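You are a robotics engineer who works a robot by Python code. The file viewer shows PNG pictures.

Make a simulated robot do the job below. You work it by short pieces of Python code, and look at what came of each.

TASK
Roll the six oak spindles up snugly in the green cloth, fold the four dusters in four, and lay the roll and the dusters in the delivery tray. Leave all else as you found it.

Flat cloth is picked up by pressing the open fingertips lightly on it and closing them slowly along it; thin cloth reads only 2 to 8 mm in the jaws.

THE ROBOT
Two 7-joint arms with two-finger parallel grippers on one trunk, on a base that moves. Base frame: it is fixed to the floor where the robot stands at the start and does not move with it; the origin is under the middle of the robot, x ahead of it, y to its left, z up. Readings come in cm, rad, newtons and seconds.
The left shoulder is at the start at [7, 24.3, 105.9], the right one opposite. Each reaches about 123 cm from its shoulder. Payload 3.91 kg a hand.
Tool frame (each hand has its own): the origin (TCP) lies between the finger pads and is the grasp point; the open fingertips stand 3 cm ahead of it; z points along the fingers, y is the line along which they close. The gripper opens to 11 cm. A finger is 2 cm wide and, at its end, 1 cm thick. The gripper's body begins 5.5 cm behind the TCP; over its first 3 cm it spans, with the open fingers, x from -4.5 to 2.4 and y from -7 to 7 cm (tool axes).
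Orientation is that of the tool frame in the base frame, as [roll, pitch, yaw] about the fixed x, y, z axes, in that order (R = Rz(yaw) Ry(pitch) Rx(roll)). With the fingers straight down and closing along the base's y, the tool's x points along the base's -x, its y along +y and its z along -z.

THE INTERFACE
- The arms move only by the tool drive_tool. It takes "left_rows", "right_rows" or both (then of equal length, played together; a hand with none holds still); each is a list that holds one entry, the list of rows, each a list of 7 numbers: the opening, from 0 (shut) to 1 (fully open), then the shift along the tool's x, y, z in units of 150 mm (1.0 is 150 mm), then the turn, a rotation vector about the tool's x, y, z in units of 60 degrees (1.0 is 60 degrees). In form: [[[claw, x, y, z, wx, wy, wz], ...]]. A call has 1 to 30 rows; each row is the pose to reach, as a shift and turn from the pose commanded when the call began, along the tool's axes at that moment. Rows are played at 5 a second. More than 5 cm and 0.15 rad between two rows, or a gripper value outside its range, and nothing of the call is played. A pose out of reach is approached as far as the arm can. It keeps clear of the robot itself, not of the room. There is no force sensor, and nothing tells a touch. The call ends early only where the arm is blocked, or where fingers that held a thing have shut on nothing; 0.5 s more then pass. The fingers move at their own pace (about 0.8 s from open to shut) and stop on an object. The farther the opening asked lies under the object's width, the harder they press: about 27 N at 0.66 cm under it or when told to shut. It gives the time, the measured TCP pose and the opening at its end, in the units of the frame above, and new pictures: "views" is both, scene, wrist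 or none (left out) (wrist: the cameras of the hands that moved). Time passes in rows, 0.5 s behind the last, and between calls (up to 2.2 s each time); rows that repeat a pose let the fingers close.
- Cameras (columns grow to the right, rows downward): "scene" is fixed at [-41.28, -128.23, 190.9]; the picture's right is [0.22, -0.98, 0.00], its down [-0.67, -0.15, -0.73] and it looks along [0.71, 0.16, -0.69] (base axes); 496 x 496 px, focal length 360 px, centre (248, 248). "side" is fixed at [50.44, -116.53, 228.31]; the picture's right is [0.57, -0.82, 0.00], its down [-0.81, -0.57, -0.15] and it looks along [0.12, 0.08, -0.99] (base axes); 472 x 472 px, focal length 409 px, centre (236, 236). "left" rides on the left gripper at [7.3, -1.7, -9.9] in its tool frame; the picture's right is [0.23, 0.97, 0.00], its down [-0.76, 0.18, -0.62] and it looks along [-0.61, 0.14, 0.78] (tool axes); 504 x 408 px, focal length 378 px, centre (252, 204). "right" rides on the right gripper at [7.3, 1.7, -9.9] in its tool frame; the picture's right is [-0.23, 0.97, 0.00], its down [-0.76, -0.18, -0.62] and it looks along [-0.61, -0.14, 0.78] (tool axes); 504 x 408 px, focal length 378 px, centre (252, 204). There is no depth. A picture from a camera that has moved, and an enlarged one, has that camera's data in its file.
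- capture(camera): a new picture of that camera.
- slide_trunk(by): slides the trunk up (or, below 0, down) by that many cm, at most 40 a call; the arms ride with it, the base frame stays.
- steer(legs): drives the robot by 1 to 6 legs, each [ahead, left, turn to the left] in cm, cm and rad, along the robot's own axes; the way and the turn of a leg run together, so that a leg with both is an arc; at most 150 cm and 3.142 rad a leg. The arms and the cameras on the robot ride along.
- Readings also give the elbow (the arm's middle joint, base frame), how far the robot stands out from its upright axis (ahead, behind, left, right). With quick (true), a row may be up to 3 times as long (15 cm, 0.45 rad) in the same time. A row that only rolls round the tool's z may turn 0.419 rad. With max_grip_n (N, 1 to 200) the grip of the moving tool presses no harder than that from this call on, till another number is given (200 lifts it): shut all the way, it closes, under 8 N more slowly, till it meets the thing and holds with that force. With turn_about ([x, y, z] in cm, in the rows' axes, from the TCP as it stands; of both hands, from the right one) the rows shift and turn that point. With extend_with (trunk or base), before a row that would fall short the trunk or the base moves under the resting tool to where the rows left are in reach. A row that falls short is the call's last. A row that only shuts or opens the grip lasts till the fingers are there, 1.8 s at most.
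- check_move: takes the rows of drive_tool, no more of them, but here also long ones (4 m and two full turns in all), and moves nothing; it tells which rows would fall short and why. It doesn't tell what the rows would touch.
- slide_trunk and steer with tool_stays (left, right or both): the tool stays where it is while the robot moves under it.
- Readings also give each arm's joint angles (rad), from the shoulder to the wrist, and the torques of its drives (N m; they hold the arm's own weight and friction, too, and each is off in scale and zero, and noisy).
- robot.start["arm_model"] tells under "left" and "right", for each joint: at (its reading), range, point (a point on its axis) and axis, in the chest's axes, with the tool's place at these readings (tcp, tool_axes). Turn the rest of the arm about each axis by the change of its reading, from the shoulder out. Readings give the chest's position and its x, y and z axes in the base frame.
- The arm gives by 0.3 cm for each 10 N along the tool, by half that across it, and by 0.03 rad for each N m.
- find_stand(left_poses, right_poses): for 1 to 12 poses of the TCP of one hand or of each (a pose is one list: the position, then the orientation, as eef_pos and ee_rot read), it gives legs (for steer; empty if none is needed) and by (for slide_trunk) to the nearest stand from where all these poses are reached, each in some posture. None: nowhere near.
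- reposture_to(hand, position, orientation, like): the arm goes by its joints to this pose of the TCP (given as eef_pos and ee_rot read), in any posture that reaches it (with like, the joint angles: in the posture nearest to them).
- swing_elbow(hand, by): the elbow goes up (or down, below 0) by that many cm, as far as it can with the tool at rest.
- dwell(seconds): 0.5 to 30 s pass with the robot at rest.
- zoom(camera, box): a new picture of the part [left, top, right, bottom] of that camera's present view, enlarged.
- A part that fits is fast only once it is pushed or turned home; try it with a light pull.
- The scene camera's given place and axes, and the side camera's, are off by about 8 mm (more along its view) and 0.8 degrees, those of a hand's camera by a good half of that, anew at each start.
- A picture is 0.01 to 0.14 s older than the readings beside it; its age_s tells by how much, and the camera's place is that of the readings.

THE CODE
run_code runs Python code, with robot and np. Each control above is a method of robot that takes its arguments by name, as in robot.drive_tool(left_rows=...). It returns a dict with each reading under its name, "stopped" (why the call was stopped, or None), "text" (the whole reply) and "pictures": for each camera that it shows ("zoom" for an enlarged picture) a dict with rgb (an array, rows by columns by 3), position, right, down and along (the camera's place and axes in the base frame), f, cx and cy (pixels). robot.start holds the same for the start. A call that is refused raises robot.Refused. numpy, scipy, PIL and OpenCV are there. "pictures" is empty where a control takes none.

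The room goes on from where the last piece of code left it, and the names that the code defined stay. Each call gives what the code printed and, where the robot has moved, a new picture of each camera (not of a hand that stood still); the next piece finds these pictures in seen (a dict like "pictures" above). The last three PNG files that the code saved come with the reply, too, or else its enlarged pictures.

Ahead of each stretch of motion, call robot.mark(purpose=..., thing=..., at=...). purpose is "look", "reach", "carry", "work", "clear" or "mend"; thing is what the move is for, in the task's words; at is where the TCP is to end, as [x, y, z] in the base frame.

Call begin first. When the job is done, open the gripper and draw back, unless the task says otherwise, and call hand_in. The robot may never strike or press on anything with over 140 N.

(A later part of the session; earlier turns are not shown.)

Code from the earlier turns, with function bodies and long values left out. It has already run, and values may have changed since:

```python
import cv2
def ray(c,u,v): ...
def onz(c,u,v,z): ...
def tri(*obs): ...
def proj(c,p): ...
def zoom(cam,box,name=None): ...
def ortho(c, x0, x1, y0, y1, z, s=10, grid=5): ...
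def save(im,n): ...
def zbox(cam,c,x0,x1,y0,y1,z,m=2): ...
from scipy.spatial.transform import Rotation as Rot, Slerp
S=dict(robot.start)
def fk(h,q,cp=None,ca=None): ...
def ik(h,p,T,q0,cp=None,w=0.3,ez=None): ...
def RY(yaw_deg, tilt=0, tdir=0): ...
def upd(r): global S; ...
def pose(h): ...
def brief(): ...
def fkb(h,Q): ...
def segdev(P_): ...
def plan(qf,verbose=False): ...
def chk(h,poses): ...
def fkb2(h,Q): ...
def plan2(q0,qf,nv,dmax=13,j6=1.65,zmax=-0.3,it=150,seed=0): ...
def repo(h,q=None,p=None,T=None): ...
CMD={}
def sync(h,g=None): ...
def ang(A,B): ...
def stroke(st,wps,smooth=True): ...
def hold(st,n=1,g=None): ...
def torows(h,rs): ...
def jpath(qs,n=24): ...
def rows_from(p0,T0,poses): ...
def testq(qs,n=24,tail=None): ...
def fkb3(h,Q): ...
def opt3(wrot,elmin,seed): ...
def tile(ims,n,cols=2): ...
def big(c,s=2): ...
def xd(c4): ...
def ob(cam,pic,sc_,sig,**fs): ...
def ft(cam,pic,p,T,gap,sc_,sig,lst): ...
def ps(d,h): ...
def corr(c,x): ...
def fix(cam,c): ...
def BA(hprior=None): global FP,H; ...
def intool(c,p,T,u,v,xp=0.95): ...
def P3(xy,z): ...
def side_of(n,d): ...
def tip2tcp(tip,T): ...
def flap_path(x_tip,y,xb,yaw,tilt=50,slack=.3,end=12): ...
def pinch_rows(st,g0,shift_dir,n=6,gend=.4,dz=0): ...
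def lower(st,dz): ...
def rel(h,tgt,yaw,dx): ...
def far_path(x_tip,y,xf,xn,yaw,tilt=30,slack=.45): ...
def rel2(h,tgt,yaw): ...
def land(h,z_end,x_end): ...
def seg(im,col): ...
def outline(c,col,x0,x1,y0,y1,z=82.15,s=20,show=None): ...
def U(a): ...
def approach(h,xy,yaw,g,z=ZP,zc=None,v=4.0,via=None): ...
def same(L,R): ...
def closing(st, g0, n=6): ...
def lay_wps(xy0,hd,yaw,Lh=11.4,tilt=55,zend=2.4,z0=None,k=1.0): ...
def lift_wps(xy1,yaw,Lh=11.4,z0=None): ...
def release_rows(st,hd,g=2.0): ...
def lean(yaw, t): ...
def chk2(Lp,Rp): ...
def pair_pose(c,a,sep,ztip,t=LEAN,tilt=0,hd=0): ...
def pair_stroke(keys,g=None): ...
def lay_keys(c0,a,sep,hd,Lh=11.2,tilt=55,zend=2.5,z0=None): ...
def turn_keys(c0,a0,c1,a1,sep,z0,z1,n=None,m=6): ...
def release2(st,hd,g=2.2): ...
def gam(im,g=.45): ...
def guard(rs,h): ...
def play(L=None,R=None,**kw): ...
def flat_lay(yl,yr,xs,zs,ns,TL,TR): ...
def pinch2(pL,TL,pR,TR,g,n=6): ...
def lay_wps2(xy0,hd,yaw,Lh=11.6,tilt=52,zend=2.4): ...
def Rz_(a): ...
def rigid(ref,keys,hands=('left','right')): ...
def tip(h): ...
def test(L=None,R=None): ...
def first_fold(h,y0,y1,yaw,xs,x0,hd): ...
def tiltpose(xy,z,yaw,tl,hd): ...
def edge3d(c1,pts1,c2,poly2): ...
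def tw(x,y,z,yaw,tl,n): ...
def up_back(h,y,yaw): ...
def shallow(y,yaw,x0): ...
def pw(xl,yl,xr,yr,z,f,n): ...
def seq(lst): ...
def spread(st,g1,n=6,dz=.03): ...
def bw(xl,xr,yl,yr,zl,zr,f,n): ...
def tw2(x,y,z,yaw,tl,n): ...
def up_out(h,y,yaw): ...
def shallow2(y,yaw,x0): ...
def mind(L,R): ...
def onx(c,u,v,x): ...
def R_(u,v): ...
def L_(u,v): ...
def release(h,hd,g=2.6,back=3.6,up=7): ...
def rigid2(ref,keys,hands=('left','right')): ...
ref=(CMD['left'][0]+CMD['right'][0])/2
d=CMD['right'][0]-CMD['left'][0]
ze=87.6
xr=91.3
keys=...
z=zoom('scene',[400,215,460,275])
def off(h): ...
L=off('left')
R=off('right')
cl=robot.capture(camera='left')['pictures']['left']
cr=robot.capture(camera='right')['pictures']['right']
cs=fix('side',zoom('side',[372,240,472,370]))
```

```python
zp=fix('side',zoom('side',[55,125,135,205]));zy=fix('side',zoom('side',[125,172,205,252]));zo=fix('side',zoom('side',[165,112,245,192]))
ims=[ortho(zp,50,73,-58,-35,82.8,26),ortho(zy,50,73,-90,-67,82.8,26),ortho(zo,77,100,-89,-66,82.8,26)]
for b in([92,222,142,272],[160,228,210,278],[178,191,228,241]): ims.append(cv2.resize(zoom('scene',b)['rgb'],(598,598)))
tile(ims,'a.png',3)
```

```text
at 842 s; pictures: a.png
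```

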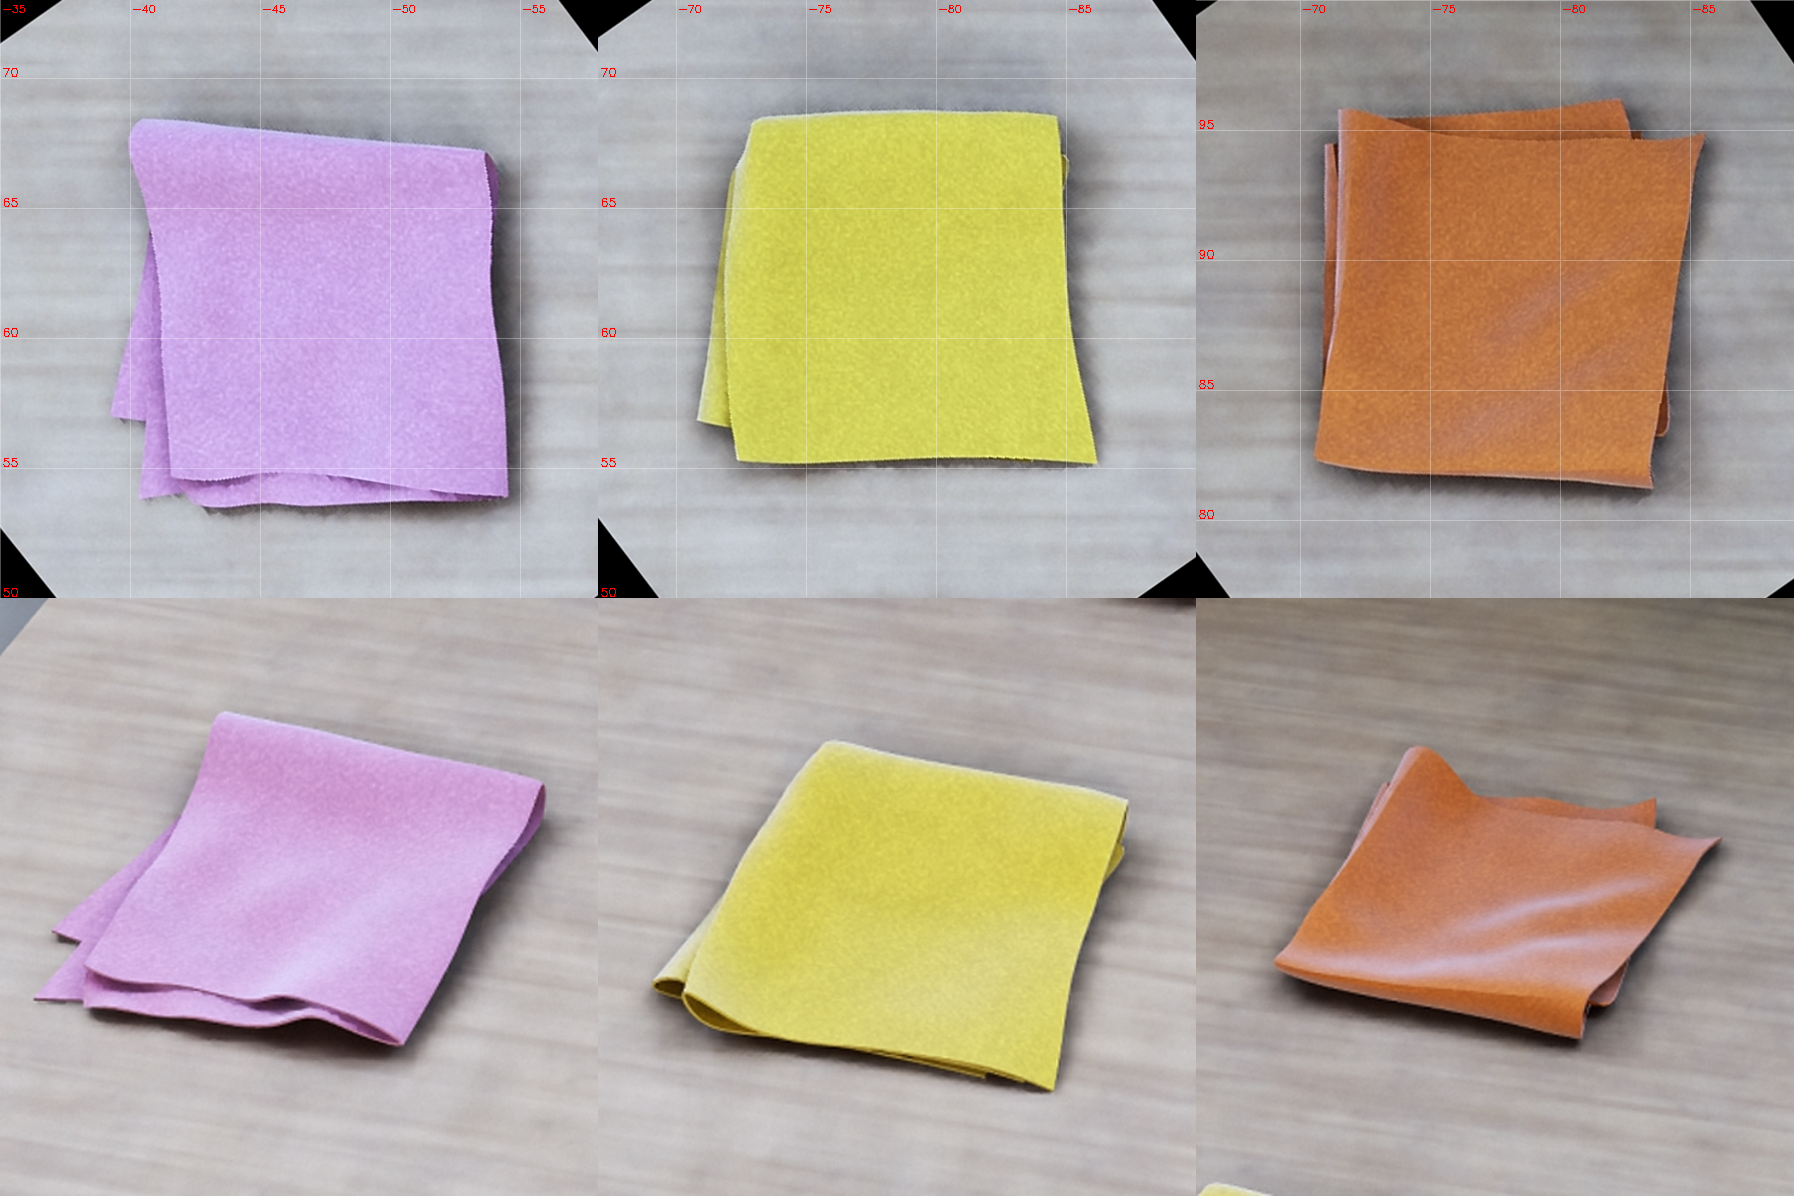

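```python
sync('left');sync('right')
L=stroke(CMD['left'],[dict(p=[79,-168,100],T=RY(172),g=7,n=3),dict(p=[66,-110,101],T=RY(115),g=6,n=14),dict(p=[60.6,-72.6,97],T=RY(85),g=5.4,n=10)])
R=stroke(CMD['right'],[dict(p=[100,-172,100],T=RY(-6),g=7,n=3),dict(p=[86,-130,101],T=RY(-62),g=6,n=14),dict(p=[78,-104.1,97],T=RY(-94.4),g=5.4,n=10)])
print(mind(L,R));test(L,R)
def PE(tp,T): return list(map(float,np.r_[tip2tcp(tp,T),Rot.from_matrix(T).as_euler('xyz')]))
lp=[PE([66.2,-46.3,82.3],RY(85)),PE([107,-146,97],RY(90,25,180)),PE([95,-146,86],RY(90,46,180))]
rp=[PE([83.7,-77.8,82.3],RY(-94)),PE([66.8,-78.6,82.3],RY(-90)),PE([76,-164.5,95],RY(-90,8,0)),PE([88,-164.5,86],RY(-90,42,0)),PE([107,-163,97],RY(-90,25,180)),PE([95,-163,86],RY(-90,46,180))]
print(robot.find_stand(left_poses=lp,right_poses=rp)['text'])
```

```text
11.22468135765362
left 29 rows; max step 4.25 0.071
right 29 rows; max step 3.16 0.07
every row is in reach
legs: [[30.0, 30.0, 0.0]]
by: 0.0
at 842 s; pictures: scene, side
```

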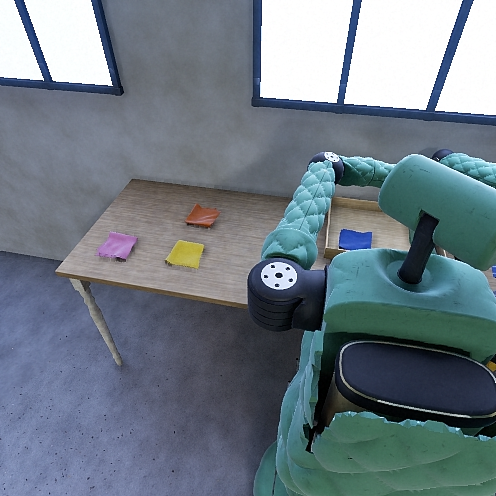

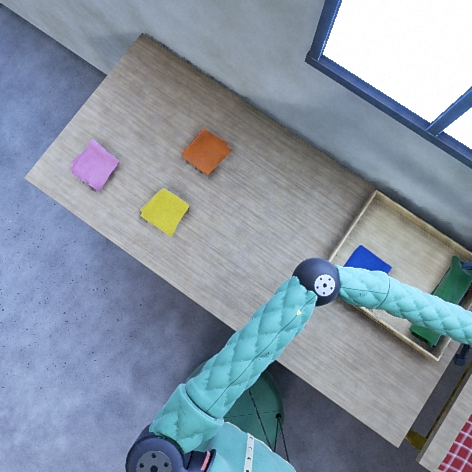

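```python
def chk2(h,seq,sh):
    p0,T0=pose(h)
    try: print(h,robot.check_move(**{h+'_rows':[rows_from(p0,T0,[(tip2tcp(np.array(tp)-np.r_[sh,0],T),T,.3) for tp,T in seq])]})['text'])
    except robot.Refused as ex: print('REF',ex)
for sh in([5.6,26.3],[9,26.3],[9,22]):
    print(sh)
    chk2('left',[([66.2,-46.3,95],RY(85)),([66.2,-46.3,82.3],RY(85)),([66.2,-46.3,101],RY(85)),([107,-146,101],RY(90,25,180)),([107,-146,94],RY(90,25,180)),([95,-146,86],RY(90,46,180))],sh)
    chk2('right',[([83.7,-77.8,95],RY(-94)),([83.7,-77.8,82.3],RY(-94)),([83.7,-77.8,101],RY(-94)),([76,-164.5,101],RY(-90,0,0)),([76,-164.5,95],RY(-90,8,0)),([88,-164.5,86],RY(-90,42,0))],sh)
    chk2('right',[([66.8,-78.6,82.3],RY(-90)),([107,-163,101],RY(-90,25,180)),([107,-163,95],RY(-90,25,180)),([95,-163,86],RY(-90,46,180))],sh)
```

```text
[5.6, 26.3]
left left hand would fall short: row 4, 5 (row 4: the arm would meet the other arm; short by 2.1 cm and 0.017 rad; another posture of the arm reaches the last pose; with extend_with the robot looks for a place from which the rows are in reach)
right right hand would fall short: row 1, 2, 3, 4, 5, 6 (row 1: the arm would meet the other arm; short by 41.8 cm and 0.873 rad; another posture of the arm reaches the last pose; with extend_with the robot looks for a place from which the rows are in reach)
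right right hand would fall short: row 1, 2 (row 1: the arm would meet the other arm; short by 72.6 cm and 1.344 rad; another posture of the arm reaches the last pose; with extend_with the robot looks for a place from which the rows are in reach)
[9, 26.3]
left left hand would fall short: row 4 (row 4: the arm would meet the other arm; short by 0.5 cm and 0.0 rad; another posture of the arm reaches the last pose; with extend_with the robot looks for a place from which the rows are in reach)
right right hand would fall short: row 1, 2, 3, 4, 5, 6 (row 1: the arm would meet the other arm; short by 48.6 cm and 1.012 rad; another posture of the arm reaches the last pose; with extend_with the robot looks for a place from which the rows are in reach)
right right hand would fall short: row 1, 2 (row 1: the arm would meet the other arm; short by 75.4 cm and 1.361 rad; another posture of the arm reaches the last pose; with extend_with the robot looks for a place from which the rows are in reach)
[9, 22]
left every row is in reach
right right hand would fall short: row 1, 2, 3, 4, 5, 6 (row 1: the arm would meet the other arm; short by 50.1 cm and 0.977 rad; another posture of the arm reaches the last pose; with extend_with the robot looks for a place from which the rows are in reach)
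right right hand would fall short: row 1, 2, 3, 4 (row 1: the arm would meet the other arm; short by 77.9 cm and 1.361 rad; another posture of the arm reaches the last pose; with extend_with the robot looks for a place from which the rows are in reach)
at 842 s; pictures: scene, side
```

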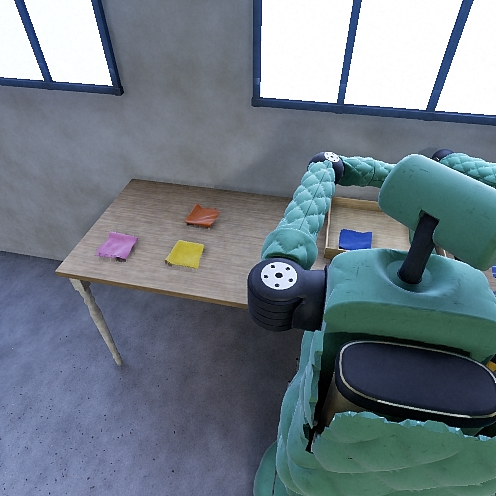

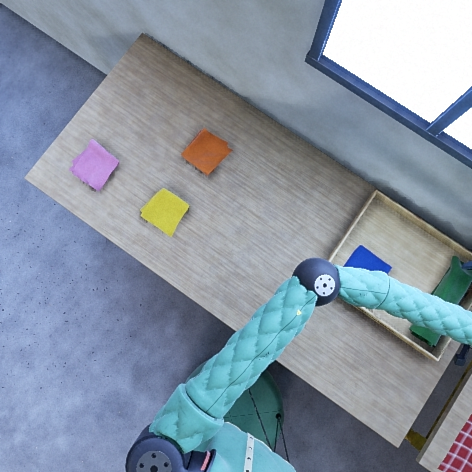

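```python
robot.mark(purpose='reach',thing='orange and pink dusters',at=[83.7,-77.8,85.4])
try: play(L=L,R=R,resync=False)
except RuntimeError as e: print(e)
for sh in([5.6,26.3],[9,26.3]):
    print(sh)
    chk2('right',[([83.7,-77.8,95],RY(-94)),([83.7,-77.8,82.3],RY(-94)),([83.7,-77.8,101],RY(-94)),([76,-164.5,101],RY(-90,0,0)),([76,-164.5,95],RY(-90,8,0)),([88,-164.5,86],RY(-90,42,0))],sh)
    chk2('right',[([66.8,-78.6,82.3],RY(-90)),([107,-163,101],RY(-90,25,180)),([107,-163,95],RY(-90,25,180)),([95,-163,86],RY(-90,46,180))],sh)
cs=fix('side',zoom('side',[312,180,472,370]));save(ortho(cs,70,113,-188,-134,84,22),'a.png')
```

```text
left at [ 60.84 -72.49  96.4 ] err [ 0.24  0.11 -0.6 ] rot err [-0.005, 0.002, 0.001] gap 5.51 elbow [11.1, -68.7, 126.4] t 848.7
right at [  77.85 -104.13   97.02] err [-0.15 -0.03  0.02] rot err [0.002, 0.005, 0.004] gap 5.37 elbow [61.6, -151.5, 127.7] t 848.7
[5.6, 26.3]
right every row is in reach
right every row is in reach
[9, 26.3]
right every row is in reach
right every row is in reach
at 849 s; pictures: scene, right, left, side, a.png
```

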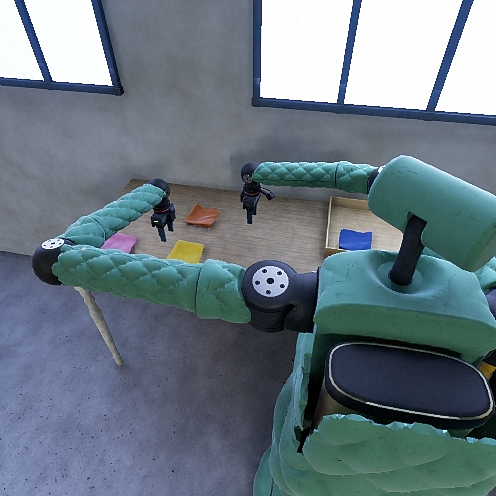

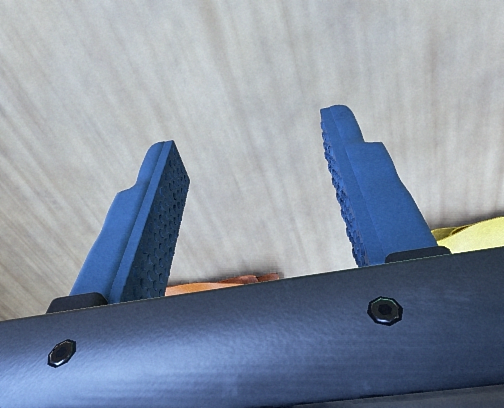

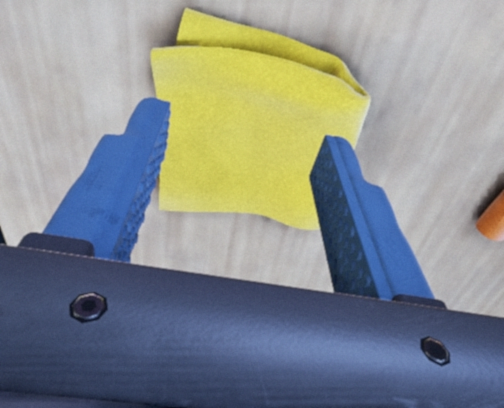

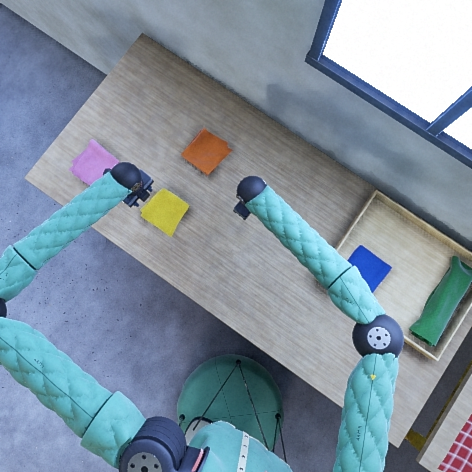

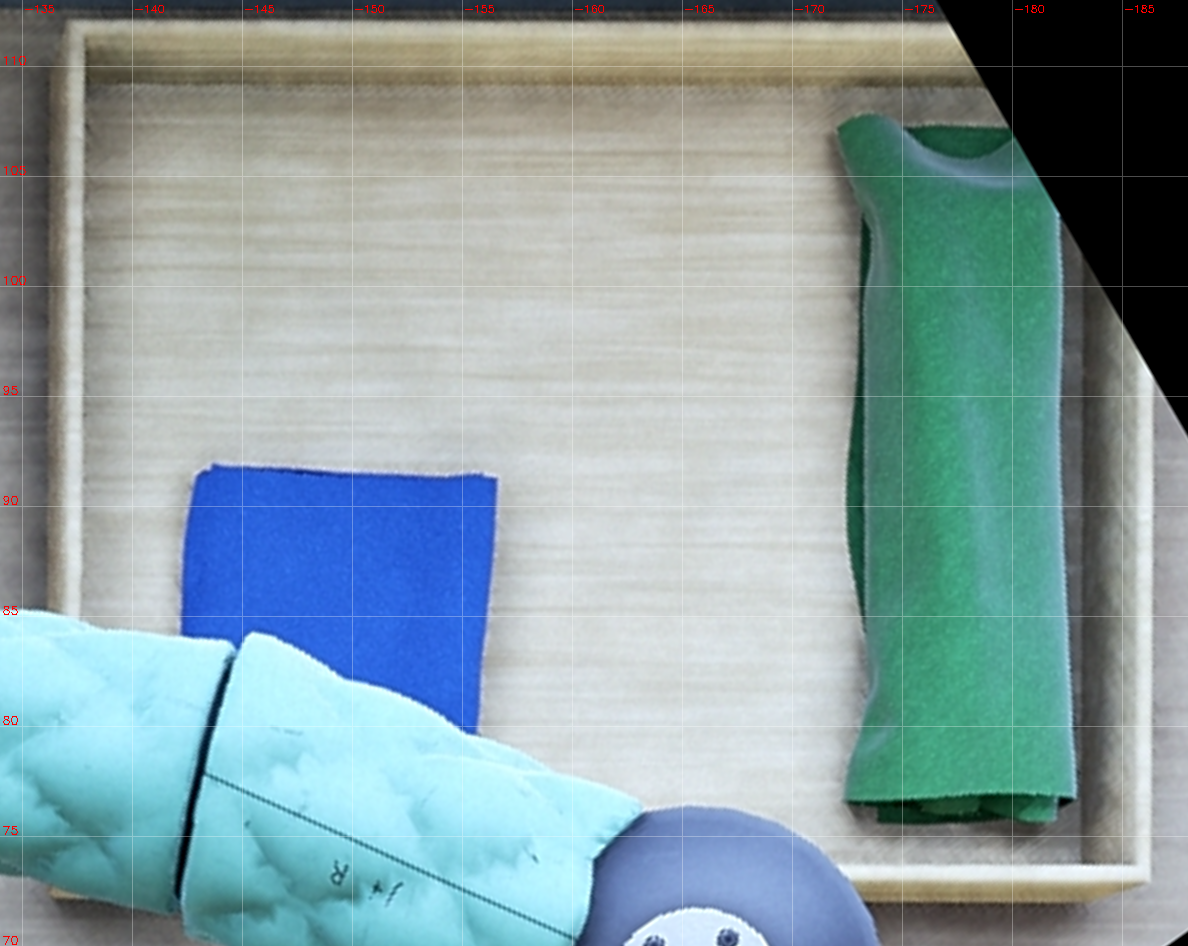

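```python
r=upd(robot.steer(legs=[[6.2,26.2,0]]))
sync('left');sync('right');brief()
cl=robot.capture(camera='left')['pictures']['left'];cr=robot.capture(camera='right')['pictures']['right']
z=zoom('scene',[395,215,455,275])
tile([cv2.resize(cl['rgb'],None,fx=1.8,fy=1.8),cv2.resize(cr['rgb'],None,fx=1.8,fy=1.8),gam(cv2.resize(z['rgb'],None,fx=1.8,fy=1.8),.7)],'b.png')
```

```text
t 851.5 stopped None base [9.15, -121.21, 0.026]
  left [66.39, -45.98, 96.37] [-3.14, 0.005, 1.485] gap 5.51 elbow [16.6, -42.3, 126.4] q [1.759, 1.592, -1.957, 1.784, 1.52, -1.372, -1.484]
  right [83.38, -77.58, 96.96] [3.136, 0.0, -1.644] gap 5.37 elbow [67.2, -125.2, 127.7] q [1.599, -0.281, -1.843, 1.044, 1.737, -1.332, -0.171]
at 852 s; pictures: scene, right, left, side, b.png
```

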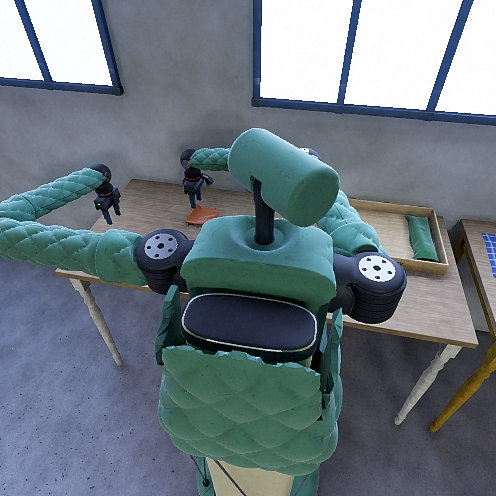

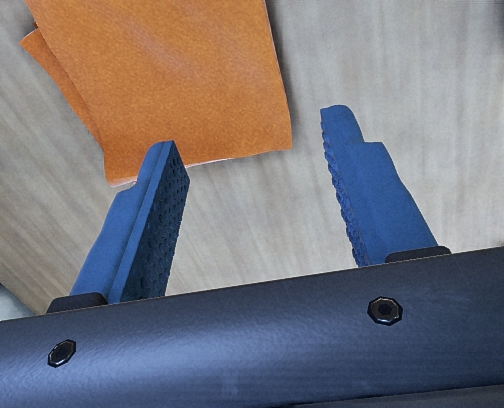

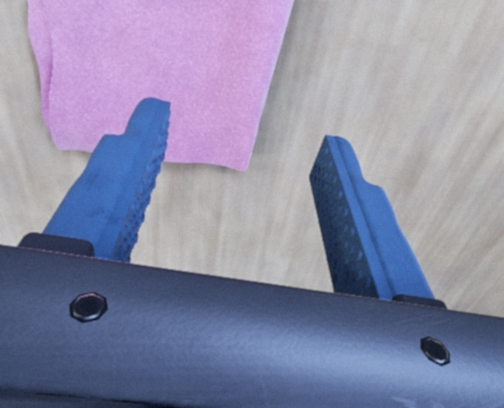

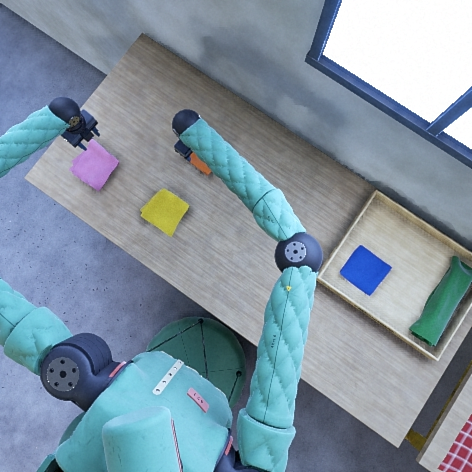

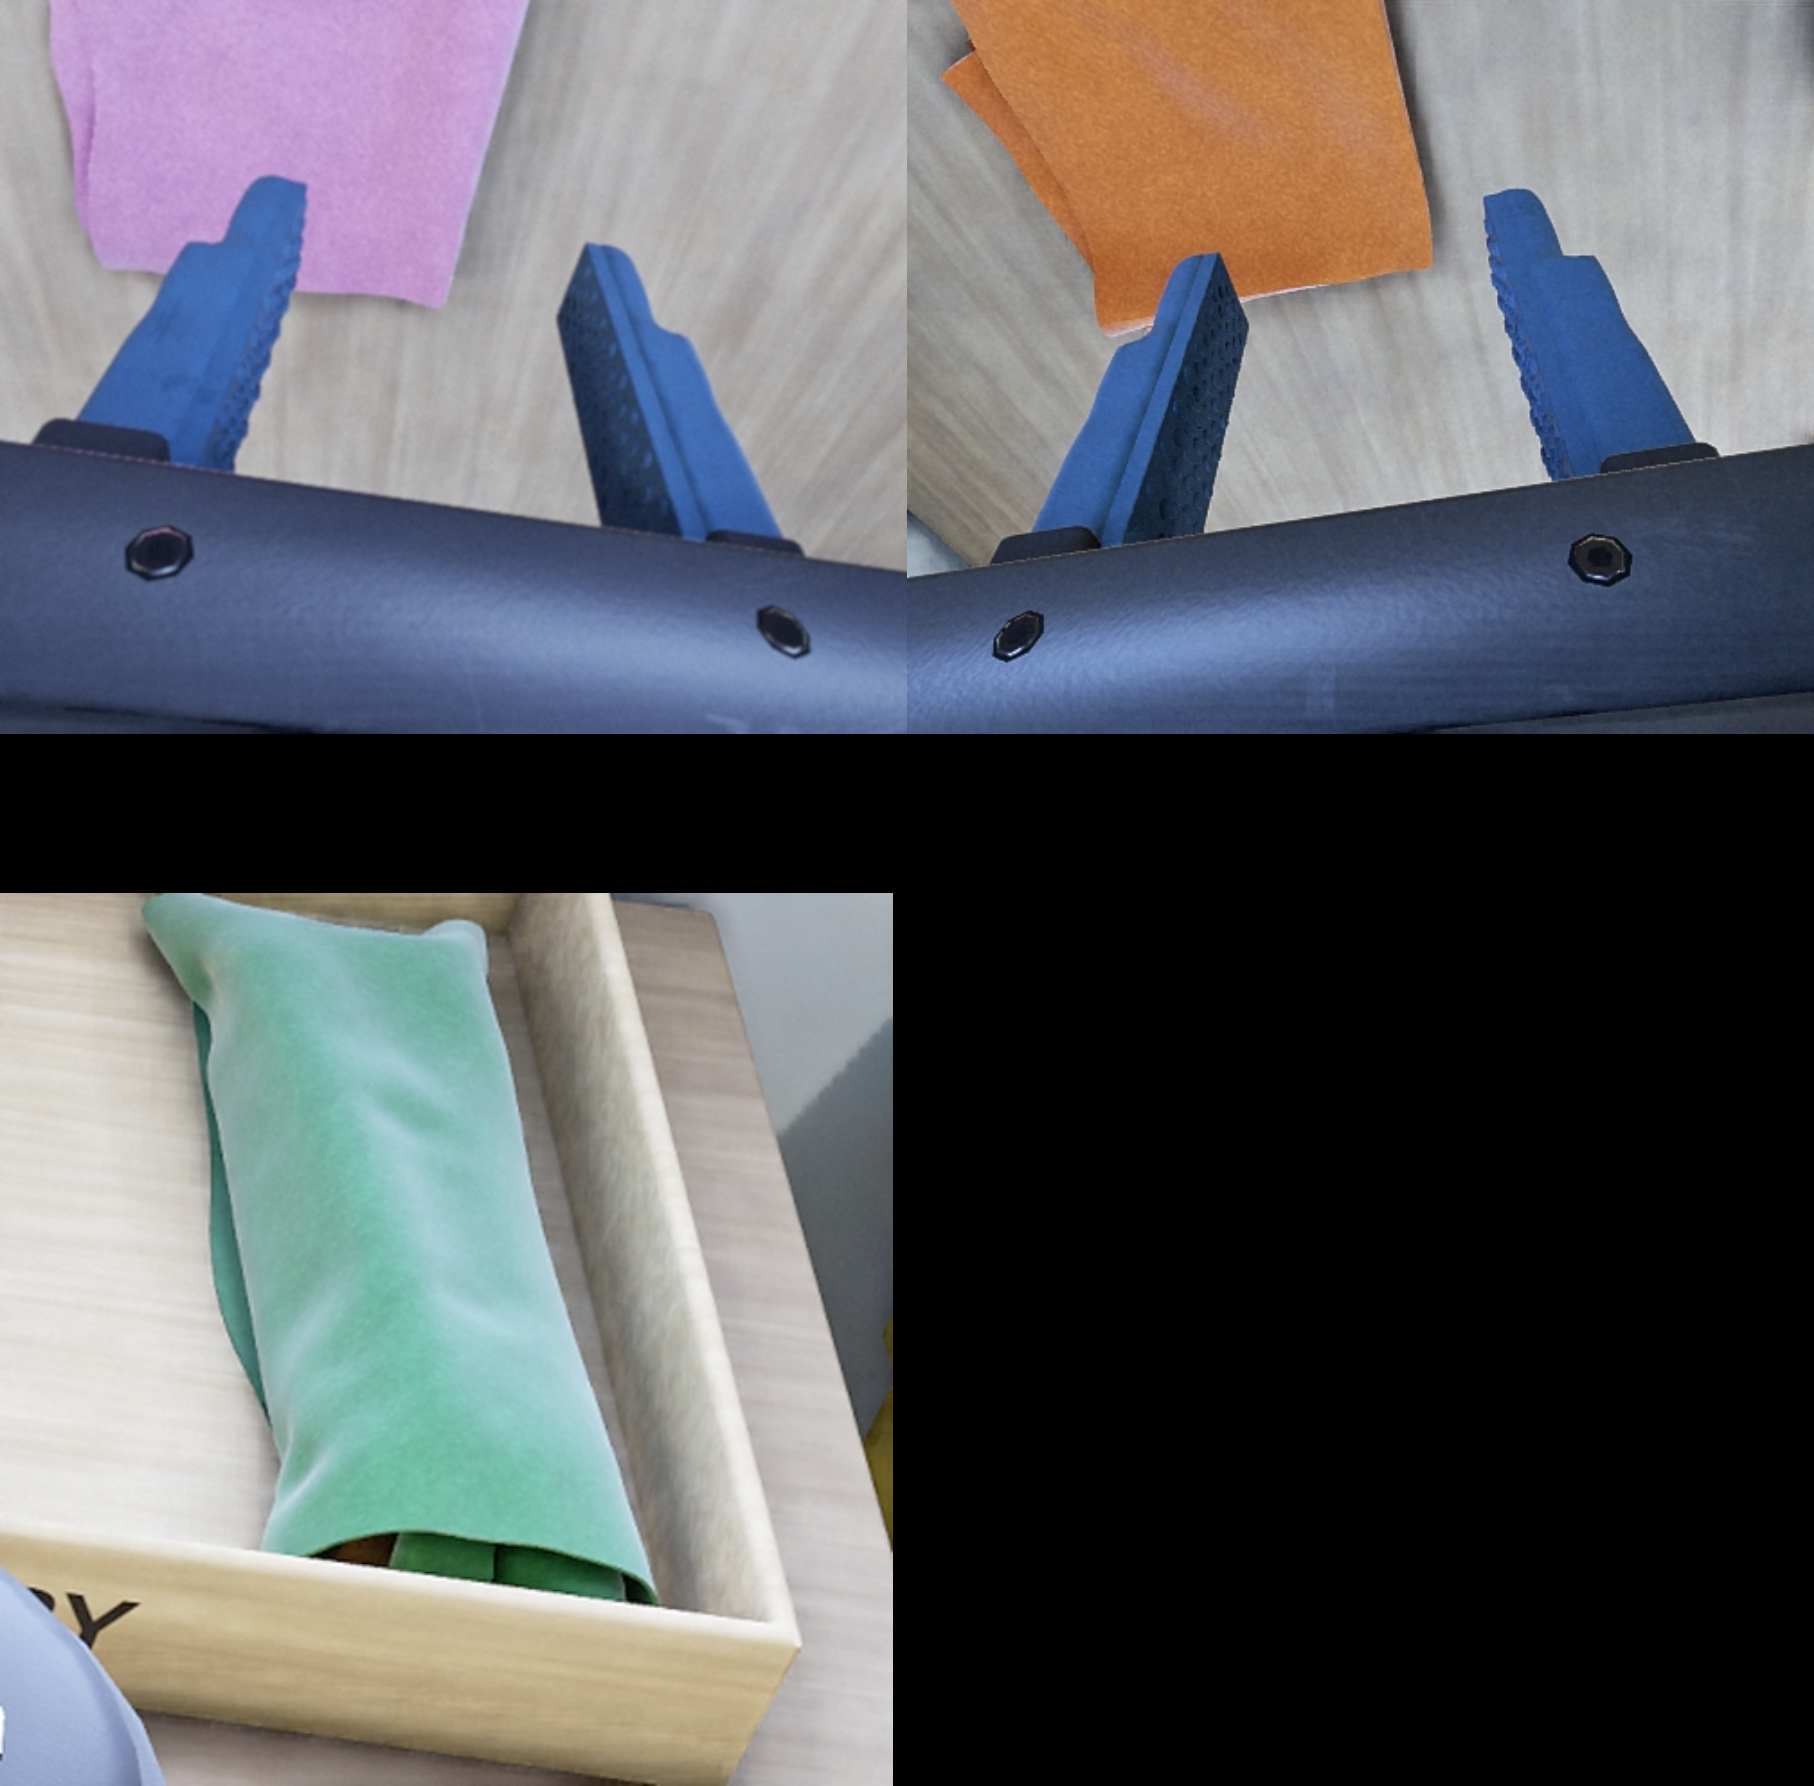

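```python
print([ [round(x,2) for x in j['range']] for j in robot.start['arm_model']['left']['joints']] if 'joints' in robot.start['arm_model']['left'] else robot.start['arm_model']['left'])
for z in(82.8,83.4):
    print(z,'orange',[onz(cr,*R_(u,v),z)[:2].round(2).tolist() for u,v in((1385,0),(1400,65),(1412,130),(1431,220),(1432,268))])
    print(z,'pink',[onz(cl,*L_(u,v),z)[:2].round(2).tolist() for u,v in((527,2),(503,90),(480,180),(455,270),(443,306))])
```

```text
{'at': [1.7078, 0.30997, -1.4666, 1.66138, 1.70693, -1.69943, 1.36729], 'range': [[-1.15192, 2.96706], [-0.40143, 2.56563], [-2.56563, 2.56563], [0.03491, 2.51327], [-2.86234, 2.86234], [-2.00713, 2.00713], [-3.00197, 3.00197]], 'point': [[6.07, 15.98, 0.07], [6.07, 24.65, 0.04], [21.36, 29.6, 2.26], [58.08, 37.66, 8.01], [64.83, 22.97, 10.77], [71.58, -9.97, 15.43], [71.67, -10.0, 9.93]], 'axis': [[0.0, -1.0, 0.0037], [-0.1452, 0.0037, 0.9894], [-0.9422, -0.3056, -0.1372], [0.1758, -0.1027, -0.979], [-0.1986, 0.9704, -0.1375], [-0.9791, -0.2027, -0.016], [-0.0176, 0.0059, 0.9998]], 'slides': [False, False, False, False, False, False, False], 'tcp': [71.91, -10.08, -3.56], 'tool_axes': [[-0.9998, -0.0006, -0.0176], [-0.0005, 1.0, -0.0059], [0.0176, -0.0059, -0.9998]]}
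82.8 orange [[81.67, -80.43], [81.73, -78.41], [81.9, -76.18], [82.07, -72.58], [82.54, -70.5]]
82.8 pink [[68.21, -42.7], [67.97, -45.38], [67.74, -48.6], [67.39, -52.44], [67.15, -54.2]]
83.4 orange [[81.66, -80.54], [81.72, -78.57], [81.88, -76.4], [82.05, -72.89], [82.51, -70.86]]
83.4 pink [[68.14, -42.59], [67.91, -45.21], [67.68, -48.34], [67.34, -52.09], [67.11, -53.81]]
at 852 s; pictures: none, as the robot has not moved
```

```python
def spine_pinch(h,sp,nrm,yaw,g=4.8,out=.7,zin=82.35,tl=2.7,gend=0,n=7):
    """sp: point on the spine; nrm: heading of its outward normal. The inner finger stands still."""
    u=np.r_[U(nrm),0];T=RY(yaw,tl,nrm);ty=T[:,1]*np.sign(T[:,1]@u)
    inner=np.r_[sp,zin]-u*(g-out)
    at=lambda gg,dz=0:tip2tcp(inner+ty*gg/2+[0,0,dz],T)
    rows=stroke(CMD[h],[dict(p=at(g,3.5),T=T,g=g,v=2.6),dict(p=at(g,1.2),v=1.3),dict(p=at(g),v=.6)])
    for gg in np.linspace(g,gend,n+1)[1:]: rows.append((at(max(gg,.7)),T,gg))
    return rows
robot.mark(purpose='reach',thing='orange duster',at=[85.3,-78.2,85.3])
R=spine_pinch('right',[81.75,-77.9],177,-93,gend=2.0,n=4)
try: play(R=R,resync=False)
except RuntimeError as e: print(e)
cr=robot.capture(camera='right')['pictures']['right']
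z=zoom('scene',[180,190,230,240])
tile([gam(cv2.resize(cr['rgb'],None,fx=1.8,fy=1.8),.7),cv2.resize(z['rgb'],None,fx=1.5,fy=1.5)],'b.png')
```

```text
right at [ 84.61 -78.09  85.36] err [-0.1  -0.04  0.06] rot err [-0.002, 0.004, 0.0] gap 1.83 elbow [66.0, -123.3, 120.9] t 854.4
at 854 s; pictures: scene, right, side, b.png
```

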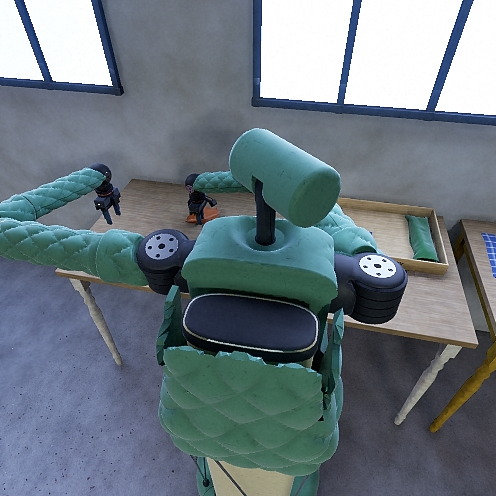

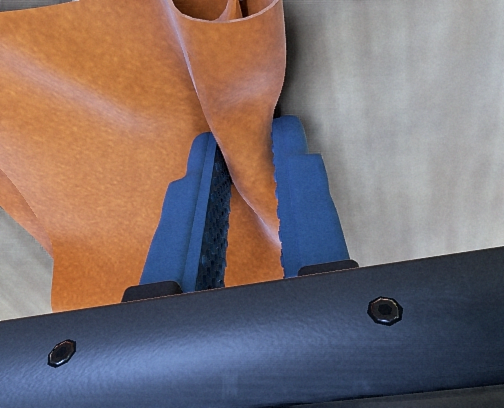

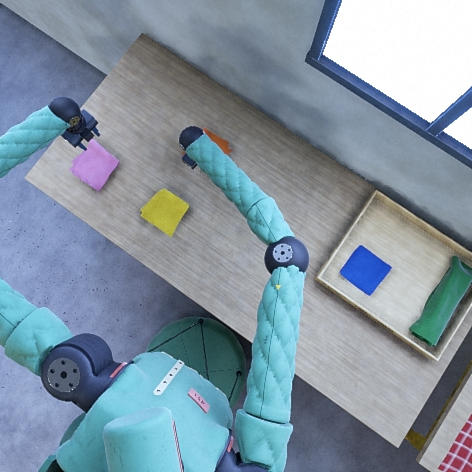

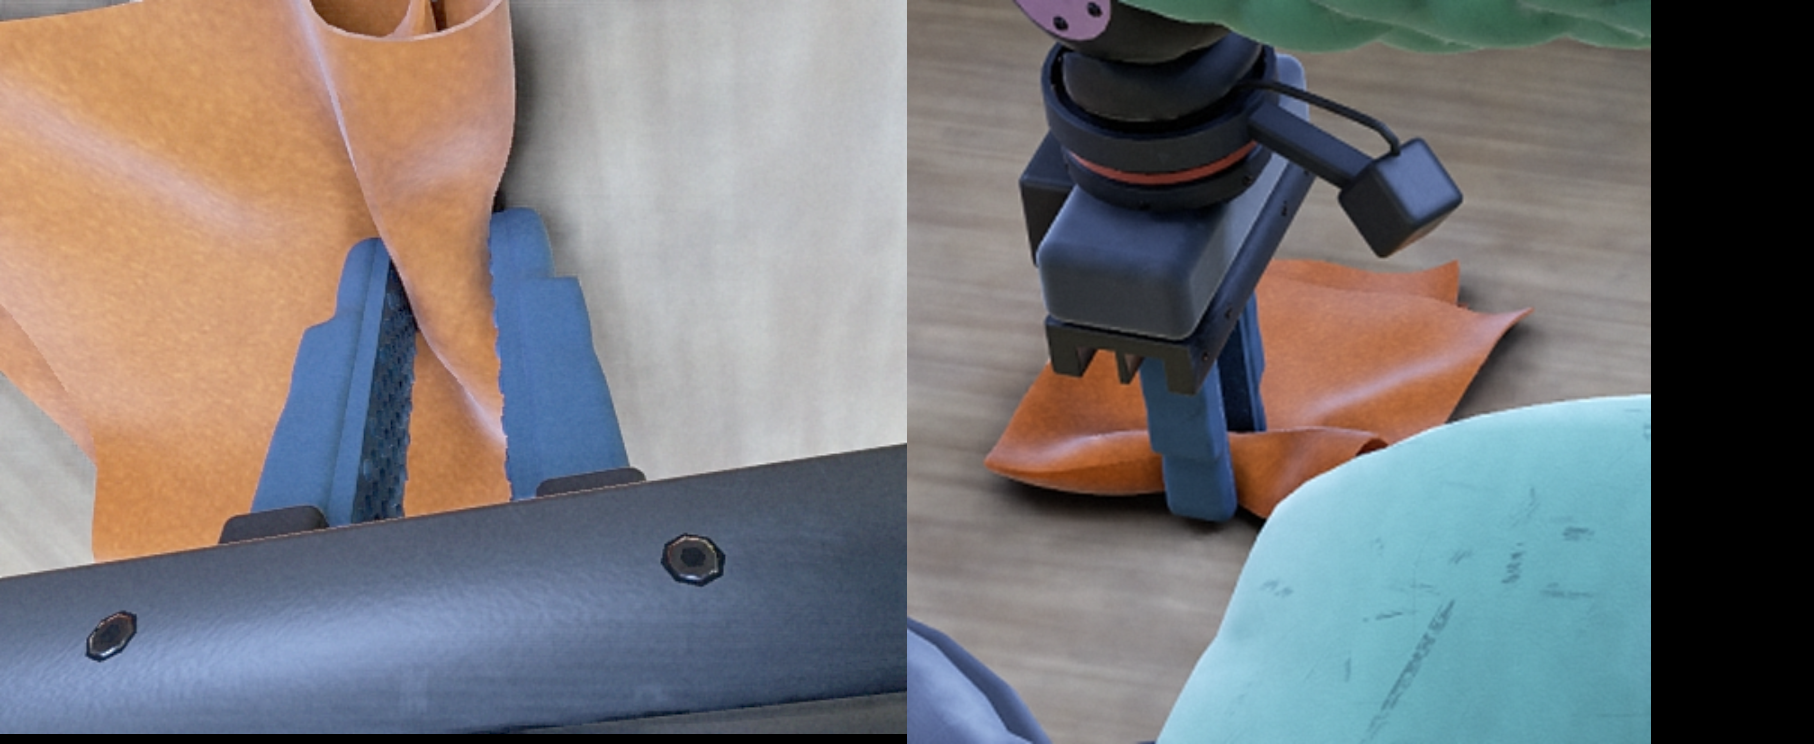

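```python
p,T,g=CMD['right'];ty=T[:,1]*np.sign(-T[0,1])
R=[(p-ty*.3,T,1.3),(p-ty*.55,T,.6),(p-ty*.6,T,0),(p-ty*.6,T,0),(p-ty*.6,T,0)]
R+=stroke(R[-1],[dict(d=[0,0,.7],n=2),dict(d=[.6,0,3.0],n=3)])
try: play(R=R,resync=False)
except RuntimeError as e: print(e)
cr=robot.capture(camera='right')['pictures']['right']
z=zoom('scene',[180,185,230,235])
tile([gam(cv2.resize(cr['rgb'],None,fx=1.8,fy=1.8),.7),cv2.resize(z['rgb'],None,fx=1.5,fy=1.5)],'b.png')
```

```text
right at [ 85.76 -78.08  89.08] err [-0.14  0.01  0.05] rot err [0.005, 0.001, 0.001] gap 0.35 elbow [66.4, -123.7, 123.0] t 858.1
at 858 s; pictures: scene, right, side, b.png
```

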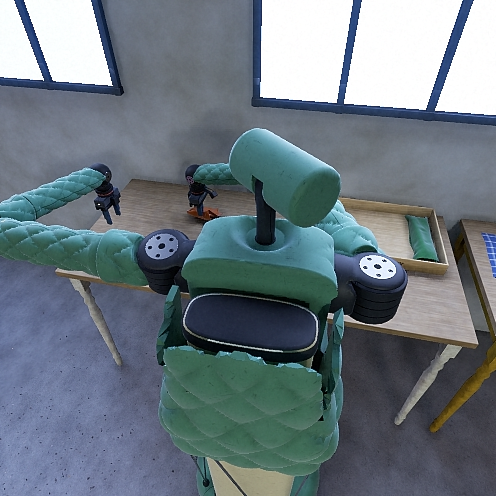

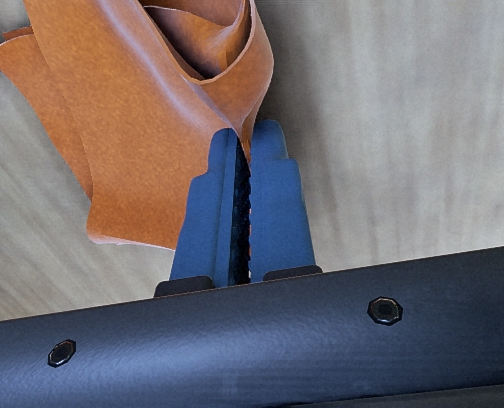

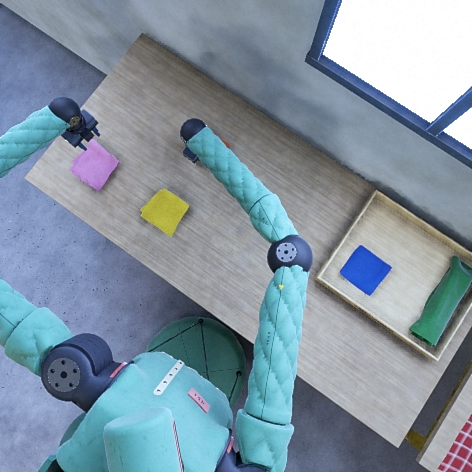

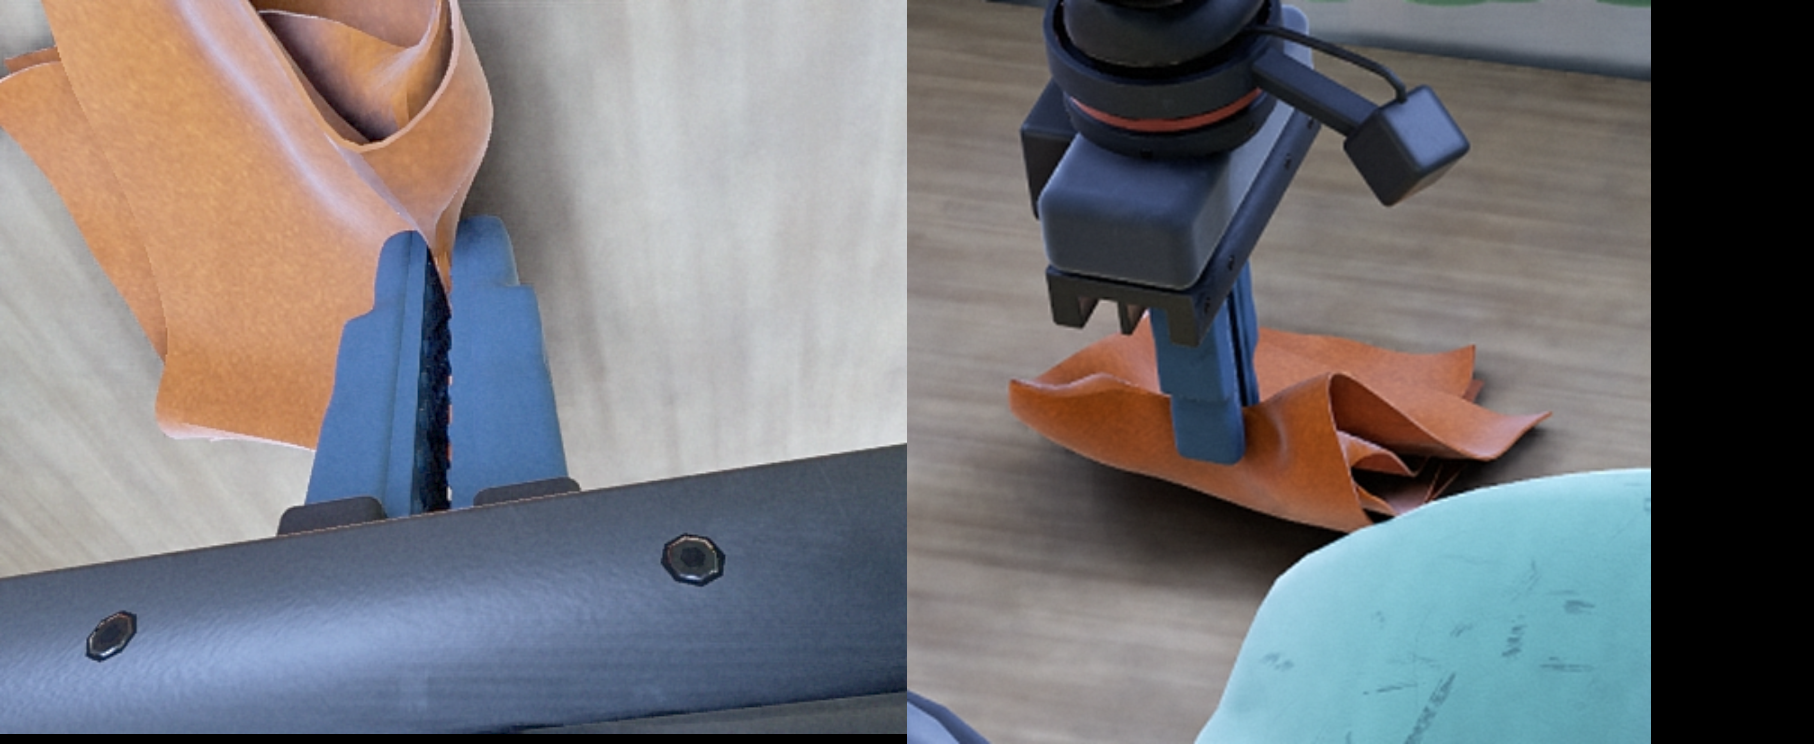

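```python
z1=zoom('right',[120,0,300,150]);z2=zoom('scene',[186,200,224,228]);z3=fix('side',zoom('side',[180,125,240,185]))
tile([gam(cv2.resize(z1['rgb'],None,fx=1.8,fy=1.8),.9),gam(cv2.resize(z2['rgb'],None,fx=1.8,fy=1.8),.6),cv2.resize(z3['rgb'],None,fx=1.5,fy=1.5)],'b.png')
print(z1['rgb'].shape,z2['rgb'].shape)
```

```text
(408, 504, 3) (496, 496, 3)
at 858 s; pictures: b.png
```

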